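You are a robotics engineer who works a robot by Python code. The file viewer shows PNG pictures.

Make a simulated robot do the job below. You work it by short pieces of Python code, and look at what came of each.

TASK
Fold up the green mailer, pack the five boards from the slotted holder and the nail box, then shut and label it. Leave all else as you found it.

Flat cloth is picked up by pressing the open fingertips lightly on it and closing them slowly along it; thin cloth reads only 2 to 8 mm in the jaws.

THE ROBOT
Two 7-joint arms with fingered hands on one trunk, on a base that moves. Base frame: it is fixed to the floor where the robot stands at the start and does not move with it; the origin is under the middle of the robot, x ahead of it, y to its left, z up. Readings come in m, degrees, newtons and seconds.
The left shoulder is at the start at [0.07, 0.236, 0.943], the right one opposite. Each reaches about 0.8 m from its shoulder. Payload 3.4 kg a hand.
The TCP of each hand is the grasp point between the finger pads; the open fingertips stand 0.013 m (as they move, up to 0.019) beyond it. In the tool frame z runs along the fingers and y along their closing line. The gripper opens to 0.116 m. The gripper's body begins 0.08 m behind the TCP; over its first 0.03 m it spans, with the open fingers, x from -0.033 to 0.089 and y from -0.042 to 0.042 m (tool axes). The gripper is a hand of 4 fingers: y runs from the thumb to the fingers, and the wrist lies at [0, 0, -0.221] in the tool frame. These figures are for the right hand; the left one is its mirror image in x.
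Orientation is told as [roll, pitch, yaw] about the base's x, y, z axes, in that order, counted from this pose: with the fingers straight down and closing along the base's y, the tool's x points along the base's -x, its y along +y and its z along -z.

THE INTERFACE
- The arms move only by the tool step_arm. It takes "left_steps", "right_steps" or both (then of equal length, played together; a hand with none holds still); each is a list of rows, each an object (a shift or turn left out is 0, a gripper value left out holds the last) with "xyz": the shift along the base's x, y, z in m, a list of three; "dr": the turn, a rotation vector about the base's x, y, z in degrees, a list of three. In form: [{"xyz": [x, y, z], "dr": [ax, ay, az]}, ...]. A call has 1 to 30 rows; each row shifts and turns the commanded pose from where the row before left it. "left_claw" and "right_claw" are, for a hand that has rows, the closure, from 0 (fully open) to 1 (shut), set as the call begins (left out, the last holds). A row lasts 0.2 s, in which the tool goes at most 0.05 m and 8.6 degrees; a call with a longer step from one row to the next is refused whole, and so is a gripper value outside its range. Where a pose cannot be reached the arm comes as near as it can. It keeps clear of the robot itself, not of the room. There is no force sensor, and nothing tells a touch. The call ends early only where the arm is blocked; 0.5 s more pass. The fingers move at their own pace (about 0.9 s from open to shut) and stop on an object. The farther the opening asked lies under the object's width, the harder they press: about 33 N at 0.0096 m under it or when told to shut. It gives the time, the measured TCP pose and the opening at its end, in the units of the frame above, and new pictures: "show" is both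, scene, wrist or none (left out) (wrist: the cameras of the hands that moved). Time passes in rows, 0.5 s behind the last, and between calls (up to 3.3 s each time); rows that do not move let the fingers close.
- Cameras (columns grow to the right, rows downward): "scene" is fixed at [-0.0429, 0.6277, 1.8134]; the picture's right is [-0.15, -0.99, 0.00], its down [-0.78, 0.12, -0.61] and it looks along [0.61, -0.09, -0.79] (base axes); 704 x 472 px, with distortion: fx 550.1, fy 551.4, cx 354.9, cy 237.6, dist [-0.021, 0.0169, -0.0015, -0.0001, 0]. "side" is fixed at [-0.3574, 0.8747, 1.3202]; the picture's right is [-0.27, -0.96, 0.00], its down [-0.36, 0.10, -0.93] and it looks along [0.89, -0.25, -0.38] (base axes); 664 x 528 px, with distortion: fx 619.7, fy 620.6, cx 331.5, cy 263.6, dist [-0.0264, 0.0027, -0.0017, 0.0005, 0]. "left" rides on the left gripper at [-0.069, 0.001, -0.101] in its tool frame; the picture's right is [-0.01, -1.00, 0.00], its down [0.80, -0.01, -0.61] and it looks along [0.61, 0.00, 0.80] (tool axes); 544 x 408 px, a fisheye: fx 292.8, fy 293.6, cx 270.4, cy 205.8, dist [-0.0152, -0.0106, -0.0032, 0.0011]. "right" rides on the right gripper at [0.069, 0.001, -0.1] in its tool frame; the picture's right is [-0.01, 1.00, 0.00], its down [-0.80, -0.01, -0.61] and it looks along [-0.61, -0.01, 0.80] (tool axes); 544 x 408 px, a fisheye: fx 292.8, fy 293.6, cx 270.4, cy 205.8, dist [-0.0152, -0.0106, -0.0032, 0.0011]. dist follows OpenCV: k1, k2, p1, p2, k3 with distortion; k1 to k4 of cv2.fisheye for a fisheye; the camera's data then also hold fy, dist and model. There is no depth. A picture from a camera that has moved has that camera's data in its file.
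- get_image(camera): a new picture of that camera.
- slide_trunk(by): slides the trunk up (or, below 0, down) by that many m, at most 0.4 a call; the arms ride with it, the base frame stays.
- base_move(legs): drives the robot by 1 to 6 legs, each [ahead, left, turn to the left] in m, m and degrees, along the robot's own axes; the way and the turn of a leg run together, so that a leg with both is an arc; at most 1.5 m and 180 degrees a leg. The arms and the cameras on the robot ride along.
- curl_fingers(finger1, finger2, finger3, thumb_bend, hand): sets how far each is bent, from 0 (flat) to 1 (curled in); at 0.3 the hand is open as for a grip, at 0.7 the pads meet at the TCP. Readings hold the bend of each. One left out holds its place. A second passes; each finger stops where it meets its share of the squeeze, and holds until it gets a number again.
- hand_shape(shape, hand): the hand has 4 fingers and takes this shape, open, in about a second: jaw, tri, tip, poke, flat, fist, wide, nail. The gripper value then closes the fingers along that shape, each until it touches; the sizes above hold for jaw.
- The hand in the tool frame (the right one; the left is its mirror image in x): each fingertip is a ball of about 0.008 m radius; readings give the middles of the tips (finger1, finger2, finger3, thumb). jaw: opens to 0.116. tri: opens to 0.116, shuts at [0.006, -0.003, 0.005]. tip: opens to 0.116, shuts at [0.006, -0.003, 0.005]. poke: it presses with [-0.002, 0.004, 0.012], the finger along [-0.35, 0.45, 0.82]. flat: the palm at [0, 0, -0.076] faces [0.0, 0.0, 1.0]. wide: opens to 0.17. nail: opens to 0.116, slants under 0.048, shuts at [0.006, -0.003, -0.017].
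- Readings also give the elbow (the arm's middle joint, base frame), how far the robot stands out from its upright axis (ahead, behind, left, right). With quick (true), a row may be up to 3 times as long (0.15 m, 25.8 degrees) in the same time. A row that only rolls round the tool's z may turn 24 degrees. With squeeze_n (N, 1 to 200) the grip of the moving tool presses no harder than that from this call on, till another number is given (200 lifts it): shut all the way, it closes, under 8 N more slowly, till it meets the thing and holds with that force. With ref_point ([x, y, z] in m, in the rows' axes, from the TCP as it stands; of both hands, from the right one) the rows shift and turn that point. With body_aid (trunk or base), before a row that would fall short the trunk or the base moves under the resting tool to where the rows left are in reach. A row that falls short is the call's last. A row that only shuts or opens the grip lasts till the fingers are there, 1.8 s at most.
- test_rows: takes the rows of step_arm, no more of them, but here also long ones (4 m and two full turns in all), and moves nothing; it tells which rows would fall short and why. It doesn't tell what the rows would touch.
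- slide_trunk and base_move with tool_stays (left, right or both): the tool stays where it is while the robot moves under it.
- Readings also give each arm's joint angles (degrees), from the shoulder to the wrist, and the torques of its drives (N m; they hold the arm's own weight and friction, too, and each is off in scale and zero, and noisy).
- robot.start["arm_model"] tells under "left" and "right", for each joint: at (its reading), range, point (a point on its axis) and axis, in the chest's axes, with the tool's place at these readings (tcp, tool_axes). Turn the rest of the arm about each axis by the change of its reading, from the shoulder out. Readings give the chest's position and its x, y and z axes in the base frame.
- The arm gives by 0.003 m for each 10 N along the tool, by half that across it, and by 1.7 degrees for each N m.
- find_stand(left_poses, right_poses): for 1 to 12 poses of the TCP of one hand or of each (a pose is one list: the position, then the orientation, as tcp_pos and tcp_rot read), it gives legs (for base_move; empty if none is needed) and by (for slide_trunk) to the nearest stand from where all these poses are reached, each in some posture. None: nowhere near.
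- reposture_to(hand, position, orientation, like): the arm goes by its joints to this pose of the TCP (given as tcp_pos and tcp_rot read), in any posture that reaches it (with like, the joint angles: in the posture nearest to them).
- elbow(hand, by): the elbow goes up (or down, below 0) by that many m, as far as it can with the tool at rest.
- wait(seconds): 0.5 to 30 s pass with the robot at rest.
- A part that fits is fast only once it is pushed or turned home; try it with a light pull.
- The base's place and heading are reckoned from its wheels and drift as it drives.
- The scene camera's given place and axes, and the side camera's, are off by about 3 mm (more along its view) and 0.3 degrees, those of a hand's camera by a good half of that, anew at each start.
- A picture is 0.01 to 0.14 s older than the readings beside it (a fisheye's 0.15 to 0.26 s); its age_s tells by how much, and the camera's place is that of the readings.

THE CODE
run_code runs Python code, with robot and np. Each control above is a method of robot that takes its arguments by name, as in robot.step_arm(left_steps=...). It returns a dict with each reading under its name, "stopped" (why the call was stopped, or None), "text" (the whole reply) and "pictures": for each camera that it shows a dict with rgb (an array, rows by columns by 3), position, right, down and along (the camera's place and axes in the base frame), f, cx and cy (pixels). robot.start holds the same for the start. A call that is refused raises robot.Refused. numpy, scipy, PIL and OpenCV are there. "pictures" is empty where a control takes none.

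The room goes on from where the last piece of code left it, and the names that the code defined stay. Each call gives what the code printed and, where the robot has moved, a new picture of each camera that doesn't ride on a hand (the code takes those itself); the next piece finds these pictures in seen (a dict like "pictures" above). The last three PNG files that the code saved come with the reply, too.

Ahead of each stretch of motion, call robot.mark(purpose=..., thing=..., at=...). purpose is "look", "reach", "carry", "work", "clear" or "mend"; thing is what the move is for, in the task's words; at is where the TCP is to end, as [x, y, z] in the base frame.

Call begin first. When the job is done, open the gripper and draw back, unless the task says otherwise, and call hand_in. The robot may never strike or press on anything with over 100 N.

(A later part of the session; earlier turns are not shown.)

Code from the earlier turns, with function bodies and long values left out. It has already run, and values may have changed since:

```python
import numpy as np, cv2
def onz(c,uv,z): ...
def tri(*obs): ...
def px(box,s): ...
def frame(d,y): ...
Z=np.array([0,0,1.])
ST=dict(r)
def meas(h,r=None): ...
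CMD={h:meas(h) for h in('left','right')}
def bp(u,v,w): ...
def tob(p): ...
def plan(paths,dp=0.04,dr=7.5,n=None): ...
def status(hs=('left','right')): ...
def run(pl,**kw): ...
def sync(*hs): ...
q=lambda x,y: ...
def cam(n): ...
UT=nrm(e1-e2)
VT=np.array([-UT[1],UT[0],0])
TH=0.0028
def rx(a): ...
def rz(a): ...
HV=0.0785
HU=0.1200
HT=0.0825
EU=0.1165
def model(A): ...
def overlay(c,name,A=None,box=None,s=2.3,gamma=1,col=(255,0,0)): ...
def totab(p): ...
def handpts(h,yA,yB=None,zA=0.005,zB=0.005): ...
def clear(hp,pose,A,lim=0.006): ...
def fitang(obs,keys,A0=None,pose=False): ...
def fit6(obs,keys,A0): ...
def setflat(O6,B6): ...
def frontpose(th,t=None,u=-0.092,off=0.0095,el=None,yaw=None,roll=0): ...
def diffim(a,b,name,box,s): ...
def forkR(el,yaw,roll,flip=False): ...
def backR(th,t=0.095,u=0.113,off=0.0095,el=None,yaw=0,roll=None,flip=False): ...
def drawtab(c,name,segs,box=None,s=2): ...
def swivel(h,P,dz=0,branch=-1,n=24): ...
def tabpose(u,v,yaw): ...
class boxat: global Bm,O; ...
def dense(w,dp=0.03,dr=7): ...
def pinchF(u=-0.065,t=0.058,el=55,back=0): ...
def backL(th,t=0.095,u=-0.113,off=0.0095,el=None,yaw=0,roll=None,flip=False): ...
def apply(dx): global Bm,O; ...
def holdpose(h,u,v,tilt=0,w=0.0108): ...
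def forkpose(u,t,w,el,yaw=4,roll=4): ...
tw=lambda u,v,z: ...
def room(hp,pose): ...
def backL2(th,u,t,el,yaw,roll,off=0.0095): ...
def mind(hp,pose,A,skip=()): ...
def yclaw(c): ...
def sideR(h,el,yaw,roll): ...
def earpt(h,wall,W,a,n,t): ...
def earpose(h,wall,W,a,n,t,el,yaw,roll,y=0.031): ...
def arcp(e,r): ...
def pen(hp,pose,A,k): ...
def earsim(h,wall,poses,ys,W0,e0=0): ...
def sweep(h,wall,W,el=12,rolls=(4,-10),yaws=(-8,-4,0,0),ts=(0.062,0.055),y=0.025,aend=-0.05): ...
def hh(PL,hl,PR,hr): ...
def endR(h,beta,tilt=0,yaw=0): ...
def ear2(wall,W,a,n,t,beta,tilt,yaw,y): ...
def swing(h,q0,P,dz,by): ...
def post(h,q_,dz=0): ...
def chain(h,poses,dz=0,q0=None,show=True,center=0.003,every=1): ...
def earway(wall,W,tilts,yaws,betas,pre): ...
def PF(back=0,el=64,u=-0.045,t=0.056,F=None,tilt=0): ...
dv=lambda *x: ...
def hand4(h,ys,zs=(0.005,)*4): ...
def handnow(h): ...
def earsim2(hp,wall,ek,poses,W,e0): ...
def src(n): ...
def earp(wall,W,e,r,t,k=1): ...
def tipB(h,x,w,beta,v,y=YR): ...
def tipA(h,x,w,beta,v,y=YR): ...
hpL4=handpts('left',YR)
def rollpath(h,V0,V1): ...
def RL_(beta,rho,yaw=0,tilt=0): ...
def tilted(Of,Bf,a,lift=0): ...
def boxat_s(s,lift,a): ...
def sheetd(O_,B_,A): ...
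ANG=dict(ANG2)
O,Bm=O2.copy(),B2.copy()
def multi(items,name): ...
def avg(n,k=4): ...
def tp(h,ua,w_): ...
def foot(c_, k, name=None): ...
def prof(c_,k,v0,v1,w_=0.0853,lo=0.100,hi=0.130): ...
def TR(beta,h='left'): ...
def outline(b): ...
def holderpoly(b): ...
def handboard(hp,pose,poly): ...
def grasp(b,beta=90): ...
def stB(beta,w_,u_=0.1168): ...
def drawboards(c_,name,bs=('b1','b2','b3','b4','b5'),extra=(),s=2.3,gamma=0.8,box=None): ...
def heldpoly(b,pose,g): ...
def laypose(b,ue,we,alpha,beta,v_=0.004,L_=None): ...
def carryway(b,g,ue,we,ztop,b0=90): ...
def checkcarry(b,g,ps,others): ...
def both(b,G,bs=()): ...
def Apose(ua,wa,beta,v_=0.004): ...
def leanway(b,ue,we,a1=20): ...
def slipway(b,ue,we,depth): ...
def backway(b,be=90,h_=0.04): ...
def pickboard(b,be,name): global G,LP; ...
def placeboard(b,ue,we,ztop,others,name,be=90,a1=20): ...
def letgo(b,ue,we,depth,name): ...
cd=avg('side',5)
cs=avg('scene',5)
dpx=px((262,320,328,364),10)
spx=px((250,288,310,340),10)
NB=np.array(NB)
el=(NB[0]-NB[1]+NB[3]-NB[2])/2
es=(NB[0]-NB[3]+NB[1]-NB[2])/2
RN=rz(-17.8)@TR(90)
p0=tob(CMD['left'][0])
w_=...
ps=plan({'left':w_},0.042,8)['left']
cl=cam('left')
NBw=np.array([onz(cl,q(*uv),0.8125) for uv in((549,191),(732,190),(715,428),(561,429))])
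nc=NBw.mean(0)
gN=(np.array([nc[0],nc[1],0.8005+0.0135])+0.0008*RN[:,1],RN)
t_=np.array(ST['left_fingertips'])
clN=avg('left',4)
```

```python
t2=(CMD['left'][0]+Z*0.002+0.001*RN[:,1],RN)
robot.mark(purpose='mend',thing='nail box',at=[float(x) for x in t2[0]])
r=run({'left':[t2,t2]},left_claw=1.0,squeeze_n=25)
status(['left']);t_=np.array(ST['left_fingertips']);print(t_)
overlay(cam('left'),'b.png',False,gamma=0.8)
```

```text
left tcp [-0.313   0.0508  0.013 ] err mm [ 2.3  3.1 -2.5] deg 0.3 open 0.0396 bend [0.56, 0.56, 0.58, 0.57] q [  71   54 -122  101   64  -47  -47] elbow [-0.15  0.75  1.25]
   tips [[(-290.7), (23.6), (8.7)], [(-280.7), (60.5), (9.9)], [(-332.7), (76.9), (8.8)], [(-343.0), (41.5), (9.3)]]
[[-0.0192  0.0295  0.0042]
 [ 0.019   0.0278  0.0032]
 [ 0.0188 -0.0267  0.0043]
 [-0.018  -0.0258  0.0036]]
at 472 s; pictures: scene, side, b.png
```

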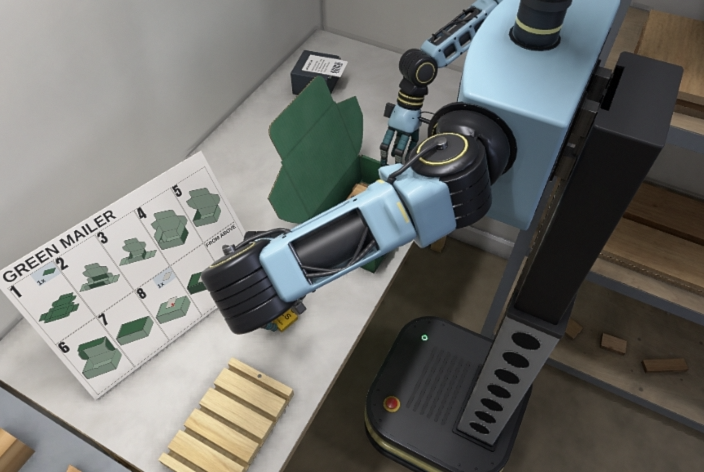

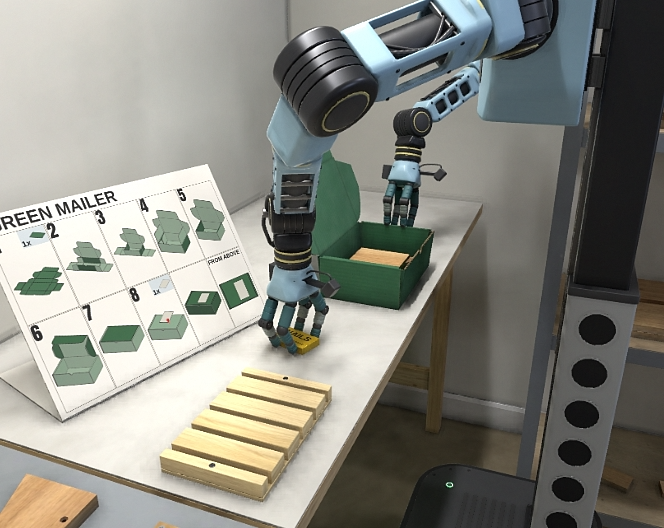

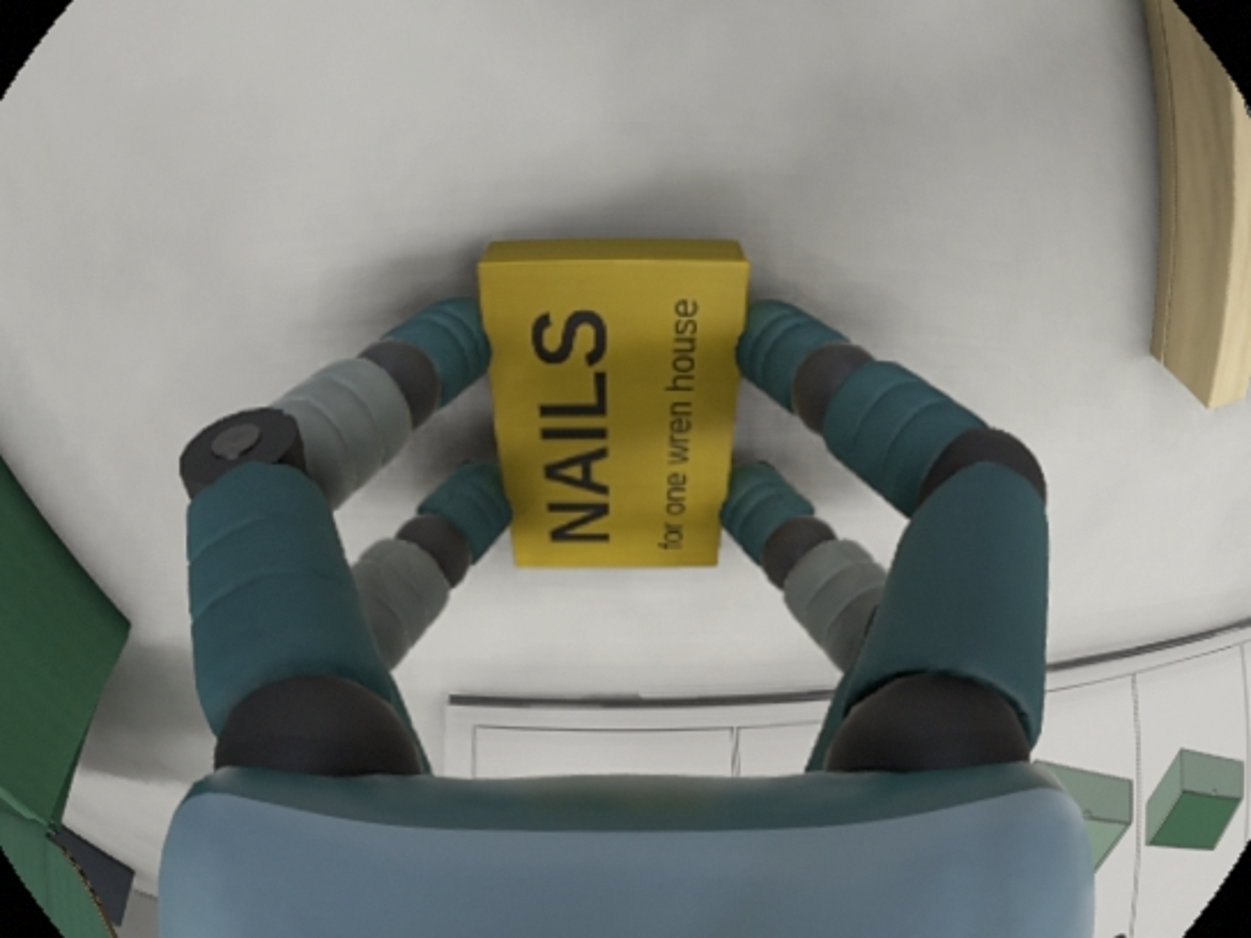

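```python
sync('left');GN=meas('left')
tN=(bp(0.020,0.004,0.0535+0.0015),endR('left',90))
robot.mark(purpose='carry',thing='nail box, into the green mailer',at=[float(x) for x in tN[0]])
r=run(plan({'left':[(GN[0]+Z*0.04,RN),(GN[0]+Z*0.115+UT*0.03-VT*0.008,rz(3)@RN)]},0.035))
clS=avg('left',5);overlay(clS,'a.png',False,gamma=1)
t_=np.array(ST['left_fingertips']);print(t_[:,1])
if t_[0,1]-t_[3,1]>0.05:
    r=run(plan({'left':[(bp(-0.15,0.012,0.132),rz(10)@RN),(bp(-0.03,0.004,0.128),tN[1]),(bp(0.014,0.004,0.10),tN[1]),(bp(0.02,0.004,0.066),tN[1])]},0.04))
    status(['left'])
overlay(cam('left'),'b.png',False,gamma=0.8);overlay(cam('right'),'c.png',False,gamma=0.7)
```

```text
[ 0.0295  0.0278 -0.0267 -0.0252]
left tcp [0.021  0.0032 0.0691] err mm [ 1.  -0.8  3.1] deg 0.4 open 0.0399 bend [0.56, 0.56, 0.58, 0.57] q [  67    2 -110   89   66  -70    5] elbow [0.07 0.84 1.2 ]
   tips [[(50.4), (-16.1), (64.9)], [(48.8), (22.1), (65.7)], [(-5.7), (22.0), (64.8)], [(-4.8), (-14.8), (65.4)]]
at 476 s; pictures: scene, side, a.png, b.png, c.png
```

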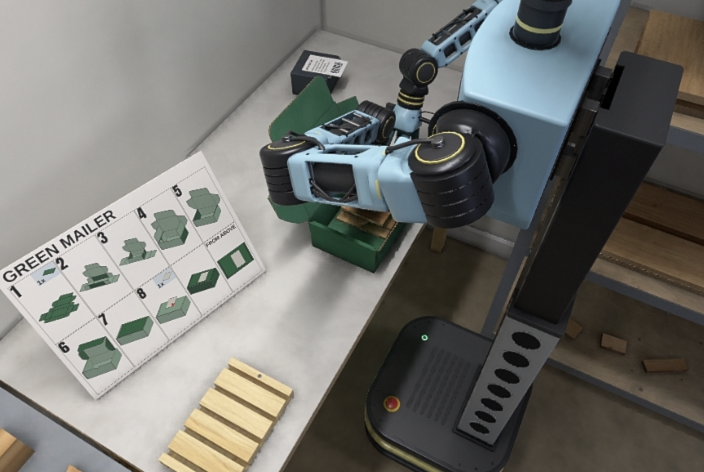

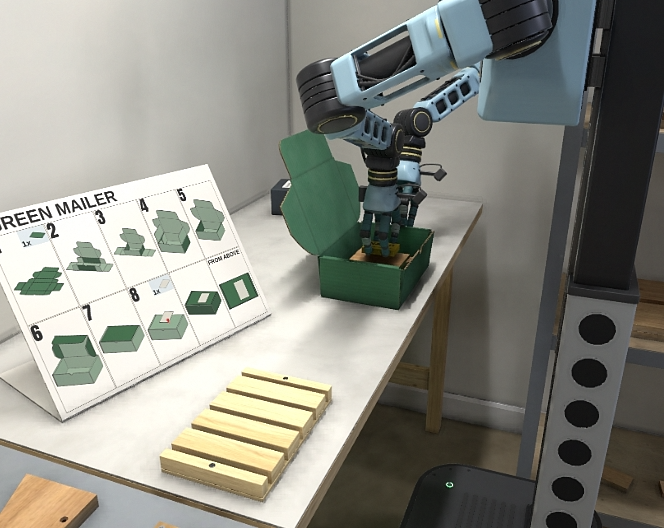

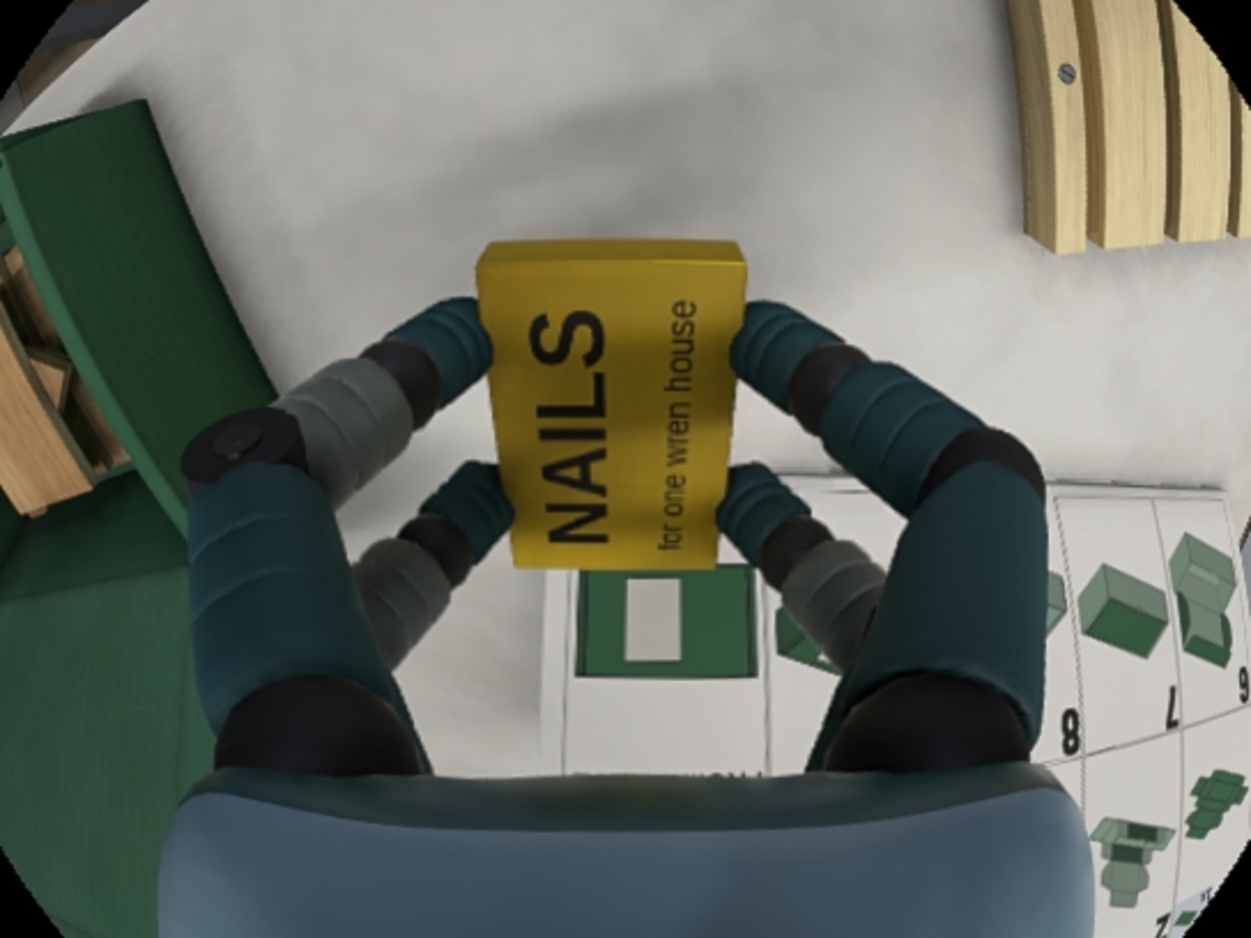

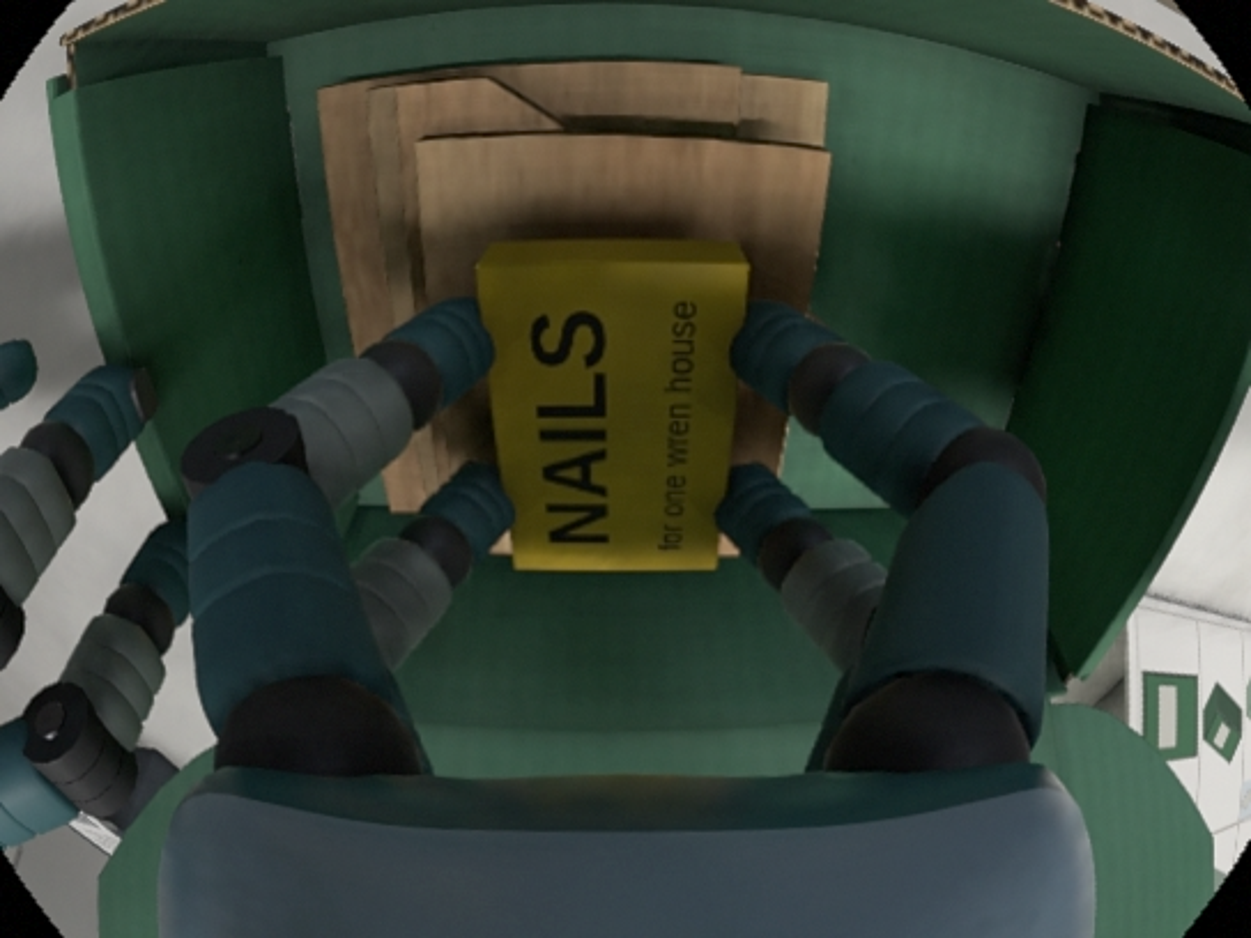

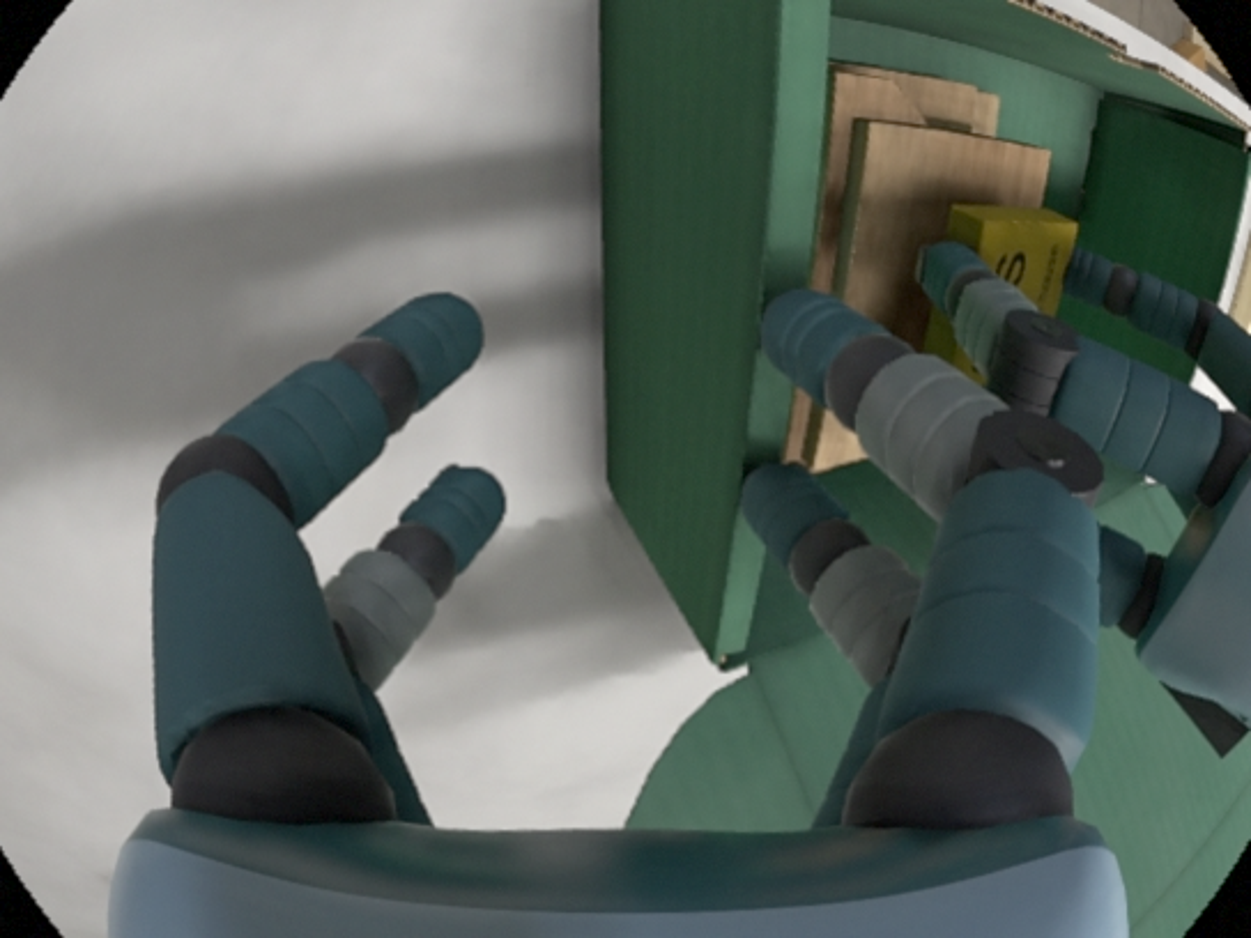

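```python
sync('left')
tN=(bp(0.020,0.004,0.0545),endR('left',90))
robot.mark(purpose='carry',thing='nail box, into the green mailer',at=[float(x) for x in tN[0]])
r=run(plan({'left':[tN]},0.008));status(['left'])
up1=(bp(0.012,0.0,0.125),endR('left',88))
robot.mark(purpose='clear',thing='nail box in the green mailer',at=[float(x) for x in up1[0]])
r=run({'left':[tN,(tN[0]+Z*0.012,tN[1]),(bp(0.019,0.003,0.095),tN[1]),up1]},left_claw=0.45,squeeze_n=200);status(['left'])
cd=avg('side');cs=avg('scene');cl=cam('left')
overlay(cd,'a.png',ANG,box=(265,115,445,320),s=5);overlay(cs,'b.png',ANG,box=(255,65,415,280),s=5);overlay(cl,'c.png',ANG,gamma=0.7)
```

```text
left tcp [0.0213 0.0049 0.0553] err mm [1.3 0.9 0.8] deg 0.3 open 0.0399 bend [0.56, 0.56, 0.58, 0.57] q [  65    2 -111   87   64  -69    5] elbow [0.07 0.84 1.2 ]
   tips [[(50.7), (-14.4), (51.2)], [(49.1), (23.8), (52.3)], [(-5.4), (23.8), (50.9)], [(-4.5), (-13.0), (51.2)]]
left tcp [0.0136 0.0007 0.1238] err mm [ 1.6  0.7 -1.2] deg 0.6 open 0.0627 bend [0.48, 0.48, 0.49, 0.48] q [  73    7 -107  101   68  -73    9] elbow [0.05 0.85 1.23]
   tips [[(52.7), (-18.7), (120.4)], [(53.0), (20.2), (120.4)], [(-25.1), (20.2), (118.7)], [(-26.1), (-17.6), (116.9)]]
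at 479 s; pictures: scene, side, a.png, b.png, c.png
```

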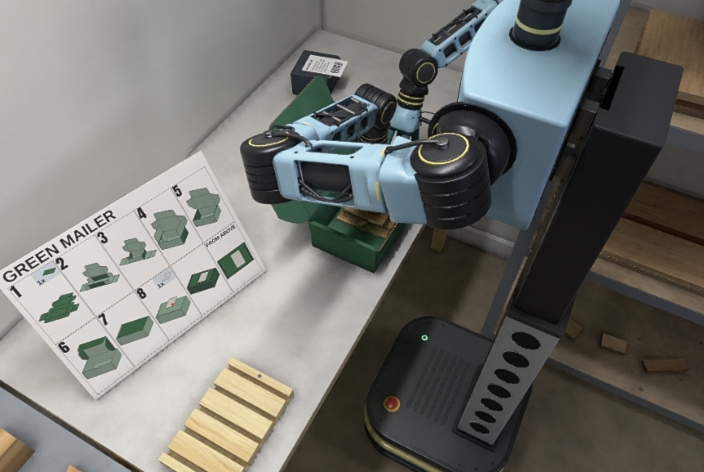

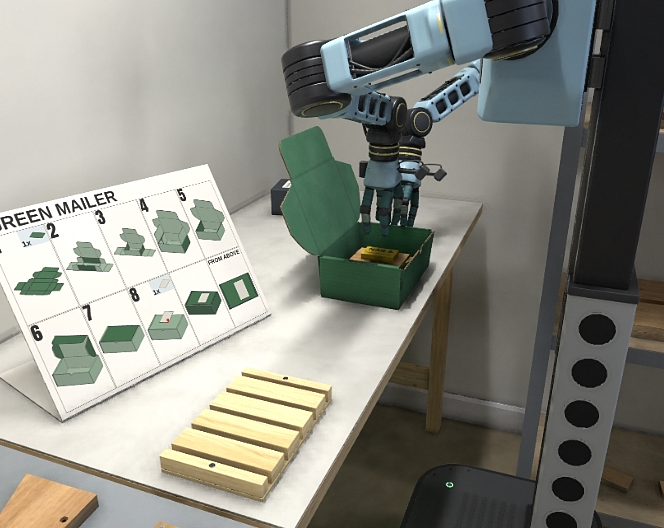

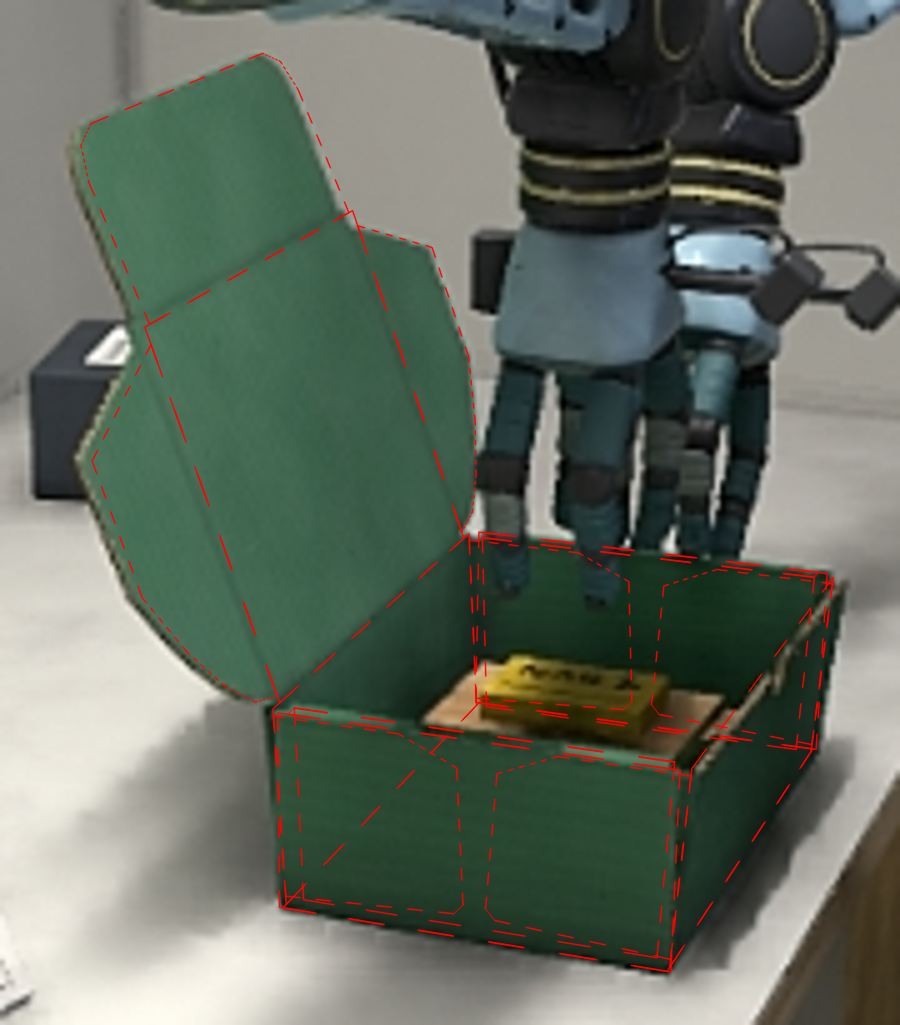

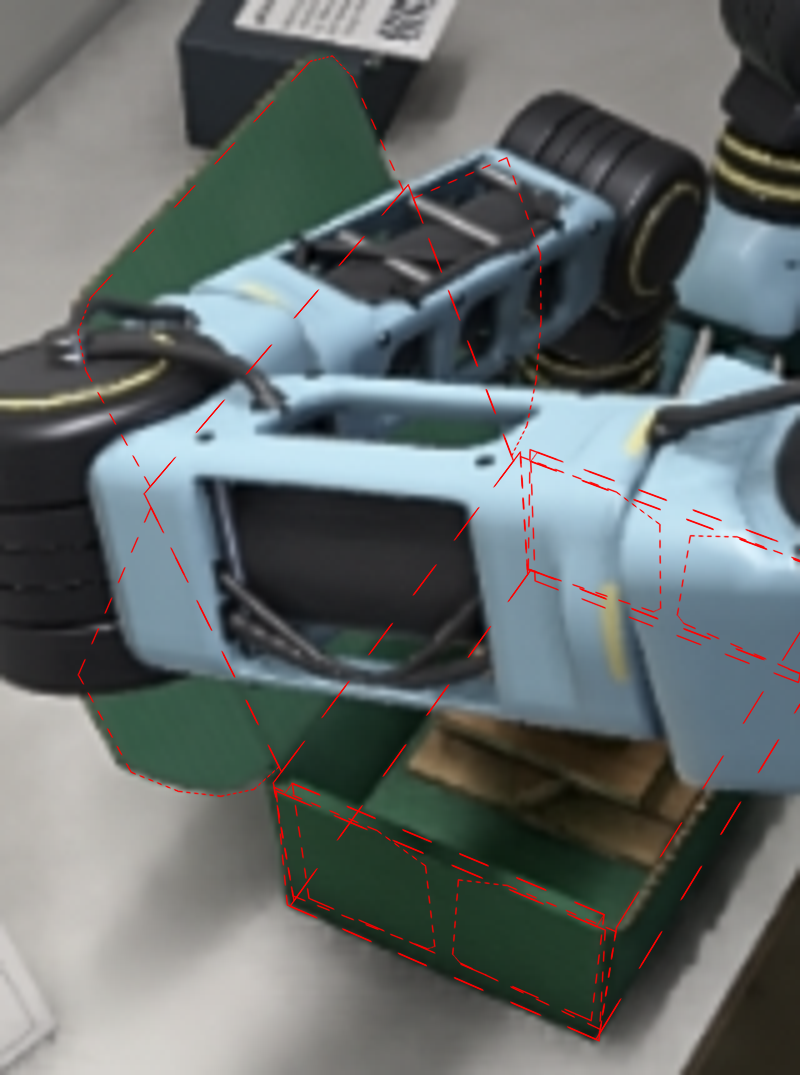

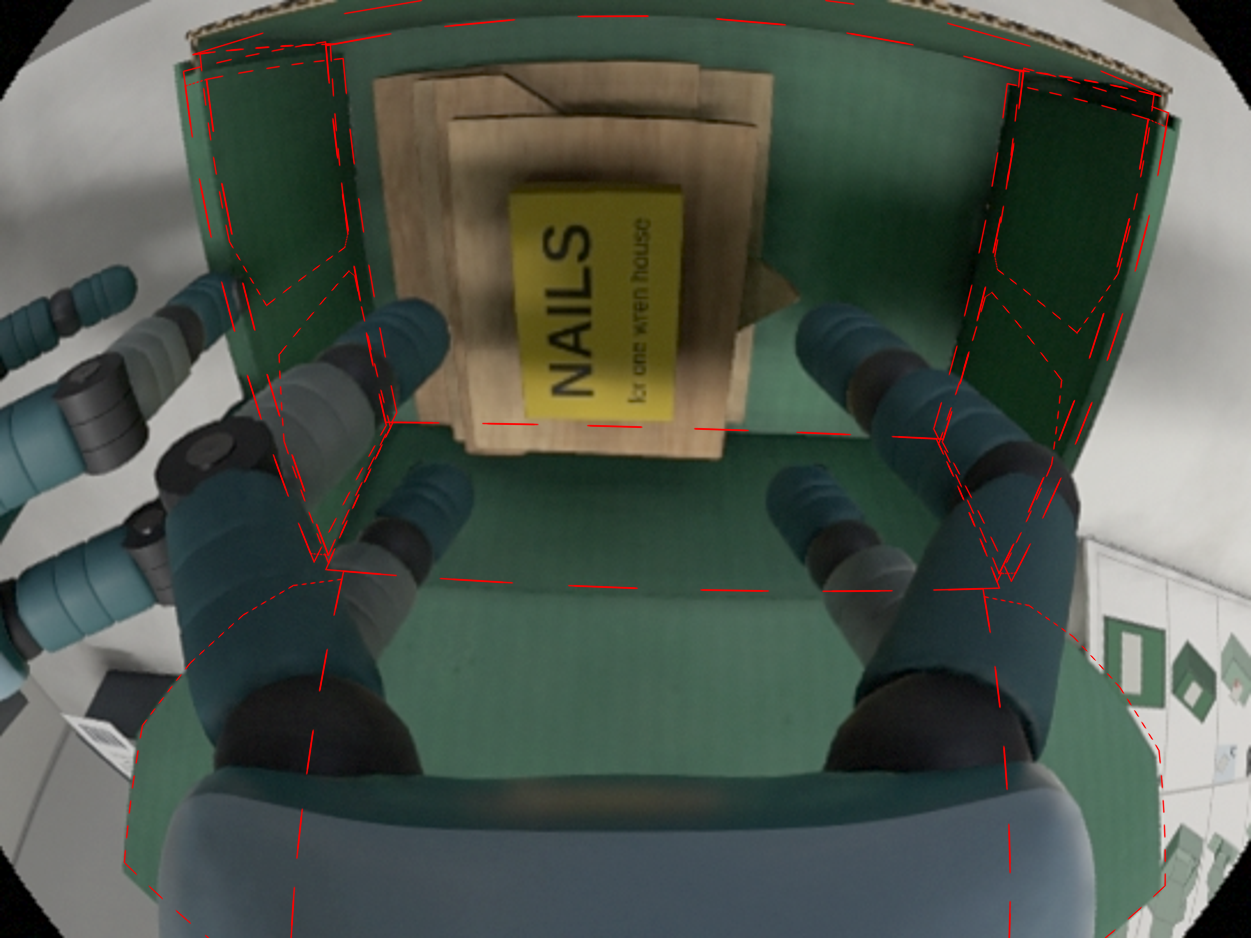

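```python
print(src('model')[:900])
print(ANG,HV,HU,HT,EU,TH)
status()
cS=cam('side');cC=cam('scene')
overlay(cS,'a.png',None,box=(265,115,445,320),s=5)
overlay(cC,'b.png',None,box=(255,65,415,280),s=5)
overlay(cS,'c.png',False,s=1.6)
```

```text
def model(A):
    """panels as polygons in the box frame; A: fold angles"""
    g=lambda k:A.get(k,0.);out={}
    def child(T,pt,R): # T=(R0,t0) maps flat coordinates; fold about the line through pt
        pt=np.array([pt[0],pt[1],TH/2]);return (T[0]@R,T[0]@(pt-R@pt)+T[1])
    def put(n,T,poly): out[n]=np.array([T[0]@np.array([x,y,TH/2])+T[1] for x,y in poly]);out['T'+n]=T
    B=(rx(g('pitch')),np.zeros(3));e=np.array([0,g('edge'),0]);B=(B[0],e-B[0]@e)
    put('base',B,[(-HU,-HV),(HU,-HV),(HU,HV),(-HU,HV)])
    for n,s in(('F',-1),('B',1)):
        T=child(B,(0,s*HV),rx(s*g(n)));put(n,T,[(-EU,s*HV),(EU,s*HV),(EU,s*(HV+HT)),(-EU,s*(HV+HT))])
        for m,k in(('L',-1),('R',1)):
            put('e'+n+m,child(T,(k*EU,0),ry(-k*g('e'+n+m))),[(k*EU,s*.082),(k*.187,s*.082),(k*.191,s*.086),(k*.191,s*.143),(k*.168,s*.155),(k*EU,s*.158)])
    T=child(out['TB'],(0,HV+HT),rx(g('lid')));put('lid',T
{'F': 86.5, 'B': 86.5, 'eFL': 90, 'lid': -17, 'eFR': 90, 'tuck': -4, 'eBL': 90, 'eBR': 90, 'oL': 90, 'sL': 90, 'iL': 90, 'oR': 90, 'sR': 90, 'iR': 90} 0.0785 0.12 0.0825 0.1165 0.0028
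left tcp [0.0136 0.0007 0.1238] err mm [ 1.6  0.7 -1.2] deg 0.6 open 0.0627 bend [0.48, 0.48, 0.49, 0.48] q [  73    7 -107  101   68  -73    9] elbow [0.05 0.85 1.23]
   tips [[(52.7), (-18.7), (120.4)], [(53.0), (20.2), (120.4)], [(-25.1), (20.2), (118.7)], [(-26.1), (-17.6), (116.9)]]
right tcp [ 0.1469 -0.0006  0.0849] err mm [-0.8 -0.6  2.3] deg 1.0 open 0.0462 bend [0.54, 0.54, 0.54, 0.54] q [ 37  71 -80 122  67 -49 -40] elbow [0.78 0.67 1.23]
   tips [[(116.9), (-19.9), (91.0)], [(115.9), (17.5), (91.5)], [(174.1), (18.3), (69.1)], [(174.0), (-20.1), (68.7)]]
at 479 s; pictures: a.png, b.png, c.png
```

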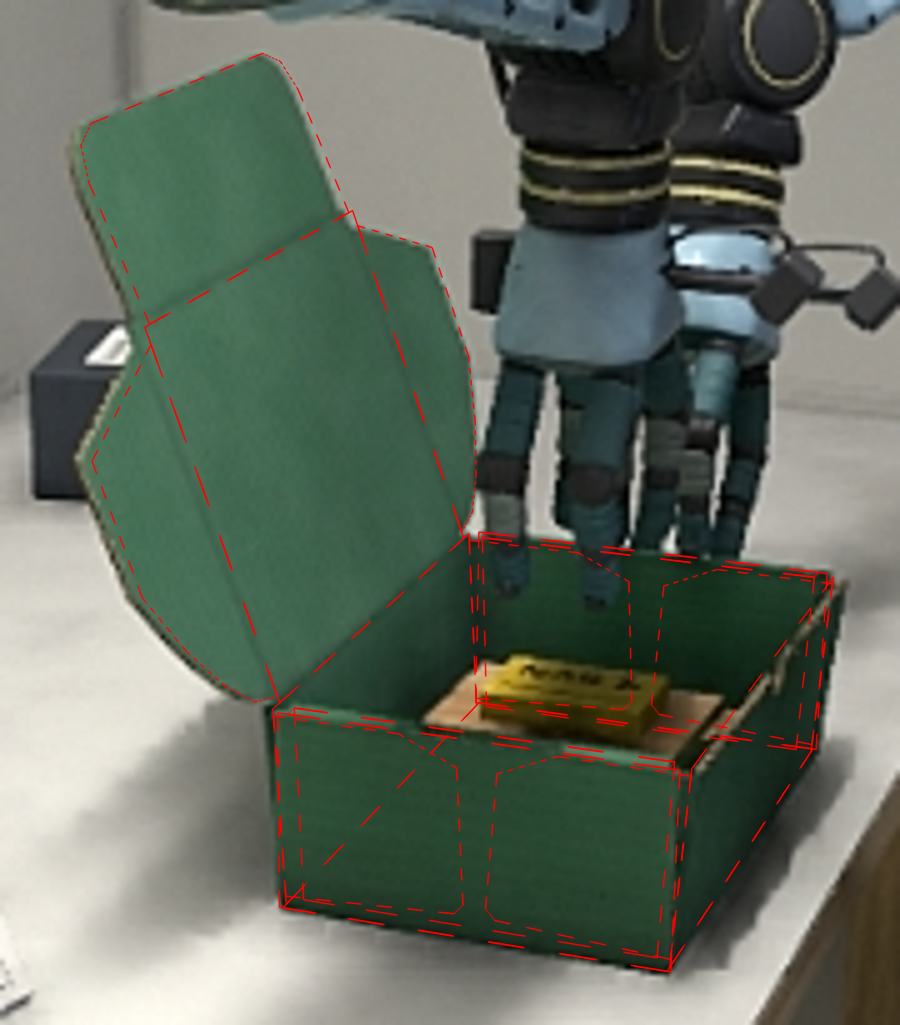

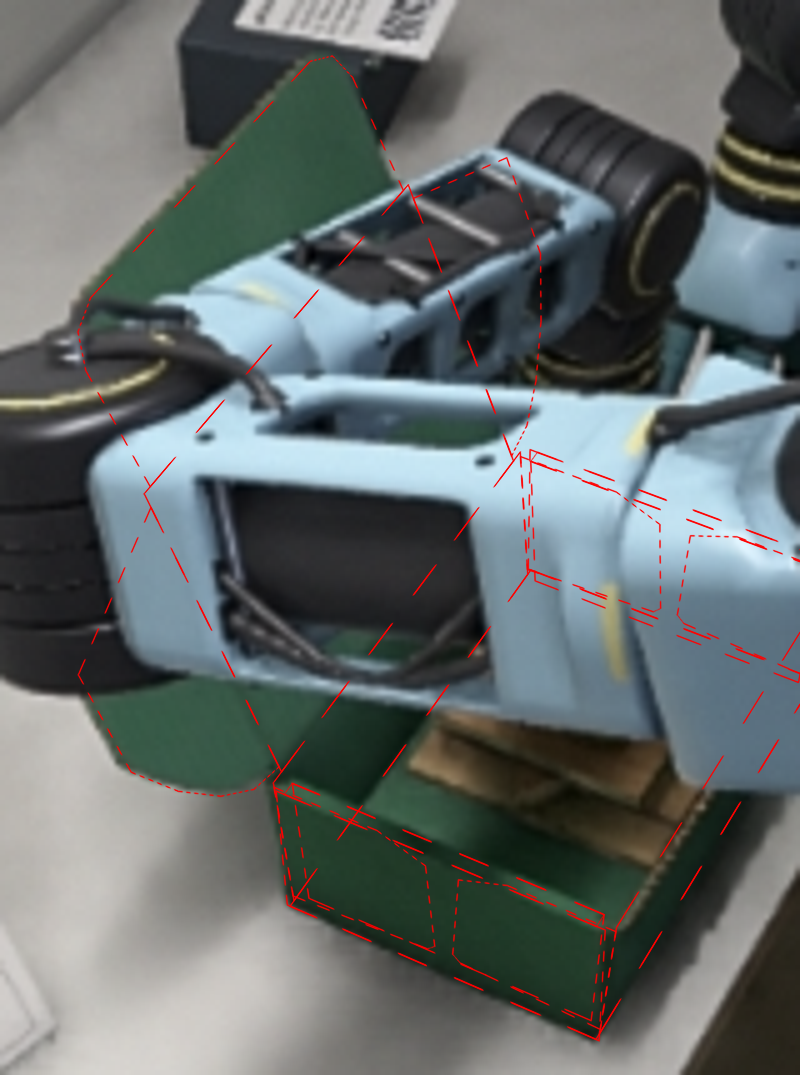

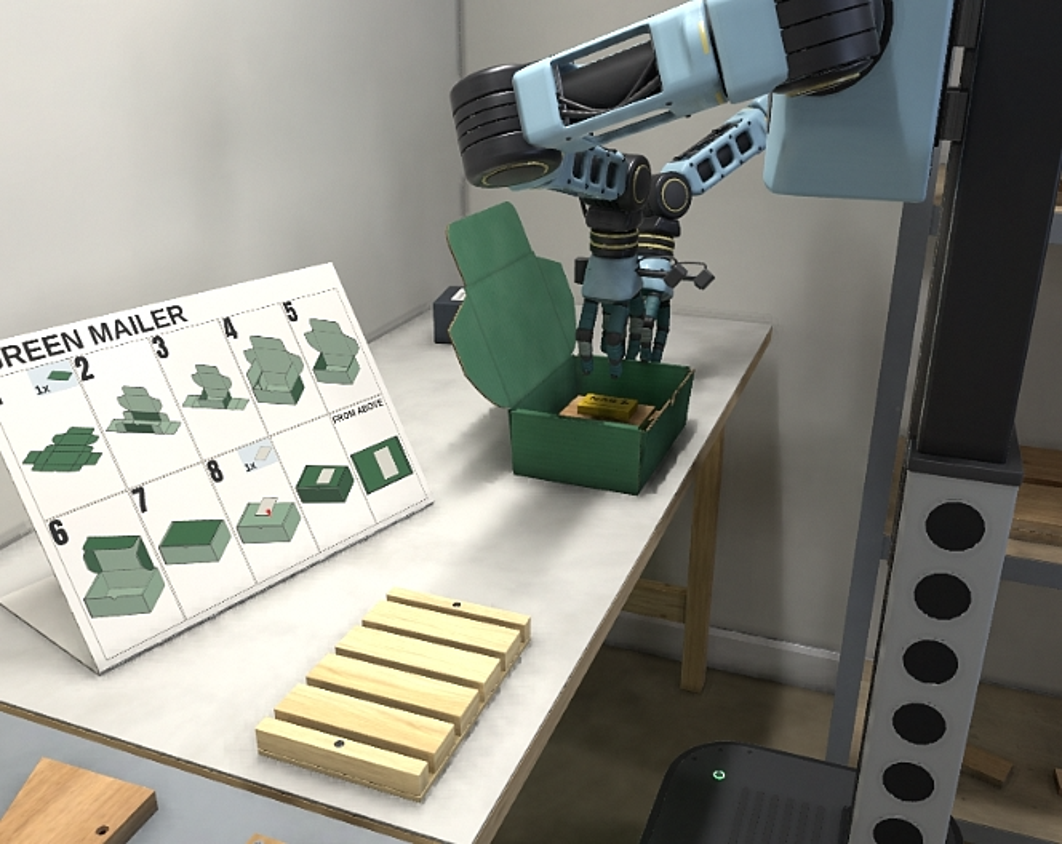

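```python
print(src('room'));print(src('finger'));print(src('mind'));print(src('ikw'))
def ppose(A,panel,x,y,zdir,ysign=1,lag=0,dz=0.005):
    """pinch pose on a panel: pinch centre at flat (x,y), fingers pointing along flat direction zdir, tool y = ysign*inner normal"""
    T=model(A)['T'+panel];c=T[0]@np.array([x,y,TH/2])+T[1]
    R=frame(T[0]@np.array([zdir[0],zdir[1],0.]),ysign*T[0][:,2])@rx(lag)
    return (bp(*c)-Bm@R@np.array([0,0,dz]),Bm@R)
hpL=handpts('left',0.0085)
for dg in (0,15,30):
  for (x,r) in ((-0.085,0.05),(-0.082,0.046)):
    print('diag',dg,x,r)
    for tk in (-4,90,110,120):
        A=dict(ANG,tuck=tk)
        P=ppose(A,'tuck',x,0.315+r,(np.cos(np.radians(dg)),-np.sin(np.radians(dg))),-1)
        print('   ',tk,tob(P[0]).round(3),clear(hpL,P,A,0.012),'| open .75:',clear(handpts('left',0.022),P,A,0.008),'|',room(hpL,P))
```

```text
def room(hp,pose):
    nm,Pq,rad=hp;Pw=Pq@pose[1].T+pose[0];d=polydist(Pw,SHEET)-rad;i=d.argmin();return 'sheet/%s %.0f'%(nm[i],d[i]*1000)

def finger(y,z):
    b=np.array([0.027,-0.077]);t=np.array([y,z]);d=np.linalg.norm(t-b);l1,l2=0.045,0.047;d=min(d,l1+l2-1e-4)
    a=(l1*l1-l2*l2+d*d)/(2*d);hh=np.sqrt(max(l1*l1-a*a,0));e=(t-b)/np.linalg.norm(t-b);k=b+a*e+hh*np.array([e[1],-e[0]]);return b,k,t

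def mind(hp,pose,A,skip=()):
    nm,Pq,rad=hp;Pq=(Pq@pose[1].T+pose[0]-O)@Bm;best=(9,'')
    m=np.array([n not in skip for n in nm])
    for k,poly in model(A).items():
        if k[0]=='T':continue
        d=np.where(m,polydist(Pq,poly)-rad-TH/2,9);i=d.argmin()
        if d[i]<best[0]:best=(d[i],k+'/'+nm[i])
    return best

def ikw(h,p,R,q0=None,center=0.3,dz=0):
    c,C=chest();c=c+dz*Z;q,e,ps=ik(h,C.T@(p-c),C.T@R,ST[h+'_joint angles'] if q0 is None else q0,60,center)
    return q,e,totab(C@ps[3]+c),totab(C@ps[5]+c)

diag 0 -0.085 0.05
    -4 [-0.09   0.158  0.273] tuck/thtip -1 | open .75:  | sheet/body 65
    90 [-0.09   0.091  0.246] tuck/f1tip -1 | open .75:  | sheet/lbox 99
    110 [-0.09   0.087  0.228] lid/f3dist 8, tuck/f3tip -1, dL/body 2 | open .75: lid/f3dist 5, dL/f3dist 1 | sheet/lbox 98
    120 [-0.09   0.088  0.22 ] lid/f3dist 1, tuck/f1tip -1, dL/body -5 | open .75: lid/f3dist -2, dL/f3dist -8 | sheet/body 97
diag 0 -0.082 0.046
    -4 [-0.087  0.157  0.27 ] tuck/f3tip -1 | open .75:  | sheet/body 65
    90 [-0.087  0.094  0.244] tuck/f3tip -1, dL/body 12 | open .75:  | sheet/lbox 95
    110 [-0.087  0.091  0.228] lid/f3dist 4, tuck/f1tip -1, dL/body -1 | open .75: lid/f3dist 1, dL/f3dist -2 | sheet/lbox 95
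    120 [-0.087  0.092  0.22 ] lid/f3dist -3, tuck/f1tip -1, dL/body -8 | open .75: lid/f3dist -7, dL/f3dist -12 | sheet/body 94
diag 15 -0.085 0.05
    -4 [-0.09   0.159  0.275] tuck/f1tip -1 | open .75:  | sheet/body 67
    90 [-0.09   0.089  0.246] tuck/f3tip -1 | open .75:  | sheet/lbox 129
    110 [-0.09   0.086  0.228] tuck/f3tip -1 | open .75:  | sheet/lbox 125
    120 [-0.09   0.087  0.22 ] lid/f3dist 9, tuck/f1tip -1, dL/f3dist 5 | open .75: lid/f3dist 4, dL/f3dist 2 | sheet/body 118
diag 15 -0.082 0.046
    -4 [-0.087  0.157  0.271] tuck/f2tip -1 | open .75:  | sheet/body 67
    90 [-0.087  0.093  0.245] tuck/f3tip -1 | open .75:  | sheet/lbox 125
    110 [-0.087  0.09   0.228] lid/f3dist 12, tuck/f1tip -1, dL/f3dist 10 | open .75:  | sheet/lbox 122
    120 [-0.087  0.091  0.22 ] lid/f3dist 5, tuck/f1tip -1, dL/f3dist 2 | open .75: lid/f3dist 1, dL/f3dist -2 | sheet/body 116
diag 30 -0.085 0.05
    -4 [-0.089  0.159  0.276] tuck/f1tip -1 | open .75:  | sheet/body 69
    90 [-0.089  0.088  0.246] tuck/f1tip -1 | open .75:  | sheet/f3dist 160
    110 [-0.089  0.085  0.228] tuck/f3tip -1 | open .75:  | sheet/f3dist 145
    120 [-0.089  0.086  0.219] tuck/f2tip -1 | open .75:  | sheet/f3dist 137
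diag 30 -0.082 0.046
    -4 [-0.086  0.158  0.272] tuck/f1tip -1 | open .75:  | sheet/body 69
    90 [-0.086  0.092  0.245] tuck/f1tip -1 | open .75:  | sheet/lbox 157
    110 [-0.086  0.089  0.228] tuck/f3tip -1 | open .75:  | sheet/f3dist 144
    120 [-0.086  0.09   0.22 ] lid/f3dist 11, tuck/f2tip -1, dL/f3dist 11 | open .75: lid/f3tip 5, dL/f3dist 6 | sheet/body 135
at 479 s; pictures: none, as the robot has not moved
```

```python
sd=lambda a:np.sin(np.radians(a));cd=lambda a:np.cos(np.radians(a))
def tuckP(tk,lid=-17,back=0,dg=25):
    P=ppose(dict(ANG,tuck=tk,lid=lid),'tuck',-0.083,0.315+0.049,(cd(dg),-sd(dg)),-1);return (P[0]-P[1][:,2]*back,P[1])
def flapP(h,A,lag=0,al=35,x=0.045,y=0.105,ys=-1,back=0):
    k=-1 if h=='left' else 1
    P=ppose(A,'dL' if h=='left' else 'dR',k*(0.1095+x),0.161+y,(-k*sd(al),-cd(al)),ys,lag*ys);return (P[0]-P[1][:,2]*back,P[1])
def AA(th,fl=0,tk=50,B=86.5): return dict(ANG,B=B,lid=180-B-th,dL=fl,dR=fl,tuck=tk)
print('tuck')
w=[CMD['left'],(bp(-0.08,0.03,0.22),endR('left',60)),tuckP(-4,back=0.055),tuckP(-4)]
qq=chain('left',dense(w),every=3)
qq=chain('left',[tuckP(t) for t in range(-4,121,8)],q0=qq,every=3)
qq=chain('left',[tuckP(t) for t in range(116,50,-8)],q0=qq,every=4)
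for lag in(-20,20):print(lag,tob(flapP('left',AA(110.5),lag)[0]-0.22*flapP('left',AA(110.5),lag)[1][:,2]))
```

```text
tuck
   [-0.048  0.02   0.187] [  76   37 -102  122   70  -59   -2] 0.0 elbow [-0.08  0.82  1.26] wrist [0.21 0.85 1.2 ] 
   [-0.085  0.042  0.226] [ 76  52 -96 123  89 -52 -16] 0.0 elbow [-0.14  0.77  1.27] wrist [0.13 0.89 1.22] 
   [-0.095  0.067  0.24 ] [ 75  52 -92 113 107 -56 -15] 0.0 elbow [-0.14  0.78  1.27] wrist [0.11 0.94 1.22] 
   [-0.106  0.092  0.254] [ 73  51 -89 103 120 -60 -10] 0.0 elbow [-0.14  0.78  1.27] wrist [0.08 0.98 1.21] 
   [-0.116  0.117  0.268] [ 72  50 -87  93 132 -64  -2] 0.0 elbow [-0.13  0.78  1.26] wrist [0.05 1.01 1.2 ] 
   [-0.127  0.142  0.281] [ 70  49 -86  86 141 -67   9] 0.0 elbow [-0.13  0.78  1.26] wrist [0.02 1.03 1.19] 
   [-0.137  0.167  0.295] [ 68  50 -84  81 148 -66  22] 0.0 elbow [-0.13  0.78  1.25] wrist [-0.    1.04  1.18] 
   [-0.088  0.159  0.275] [ 66  45 -85  83 146 -59  24] 0.0 elbow [-0.12  0.79  1.24] wrist [0.05 1.03 1.16] 
   [-0.088  0.145  0.279] [ 63  52 -82  96 139 -49  16] 0.0 elbow [-0.14  0.76  1.24] wrist [0.05 0.99 1.17] 
   [-0.088  0.124  0.277] [ 57  60 -80 111 131 -33   0] 0.0 elbow [-0.17  0.73  1.24] wrist [0.05 0.93 1.17] 
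   [-0.088  0.105  0.267] [ 42  64 -73 119 129 -19 -27] 0.0 elbow [-0.18  0.69  1.22] wrist [0.05 0.88 1.14] 
   [-0.088  0.092  0.251] [ 12  59 -50 119 136 -16 -69] 0.0 elbow [-0.17  0.64  1.17] wrist [0.05 0.84 1.09] 
   [-0.088  0.086  0.23 ] [  -9   42  -30  111  136  -30 -106] 0.0 elbow [-0.12  0.58  1.11] wrist [0.05 0.83 1.03] 
   [-0.088  0.087  0.223] [ -11   36  -26  107  135  -36 -116] 0.0 elbow [-0.09  0.57  1.1 ] wrist [0.05 0.83 1.01] 
   [-0.088  0.089  0.244] [  1  53 -39 118 133 -20 -80] 0.0 elbow [-0.15  0.61  1.15] wrist [0.05 0.84 1.07] 
   [-0.088  0.105  0.267] [ 39  64 -69 119 126 -20 -25] 0.0 elbow [-0.18  0.69  1.22] wrist [0.05 0.88 1.14] 
   [-0.088  0.111  0.272] [ 45  63 -72 117 125 -24 -14] 0.0 elbow [-0.17  0.7   1.23] wrist [0.05 0.9  1.15] 
-20 [-0.2758  0.253   0.3174]
20 [-0.2758  0.1089  0.3713]
at 479 s; pictures: none, as the robot has not moved
```

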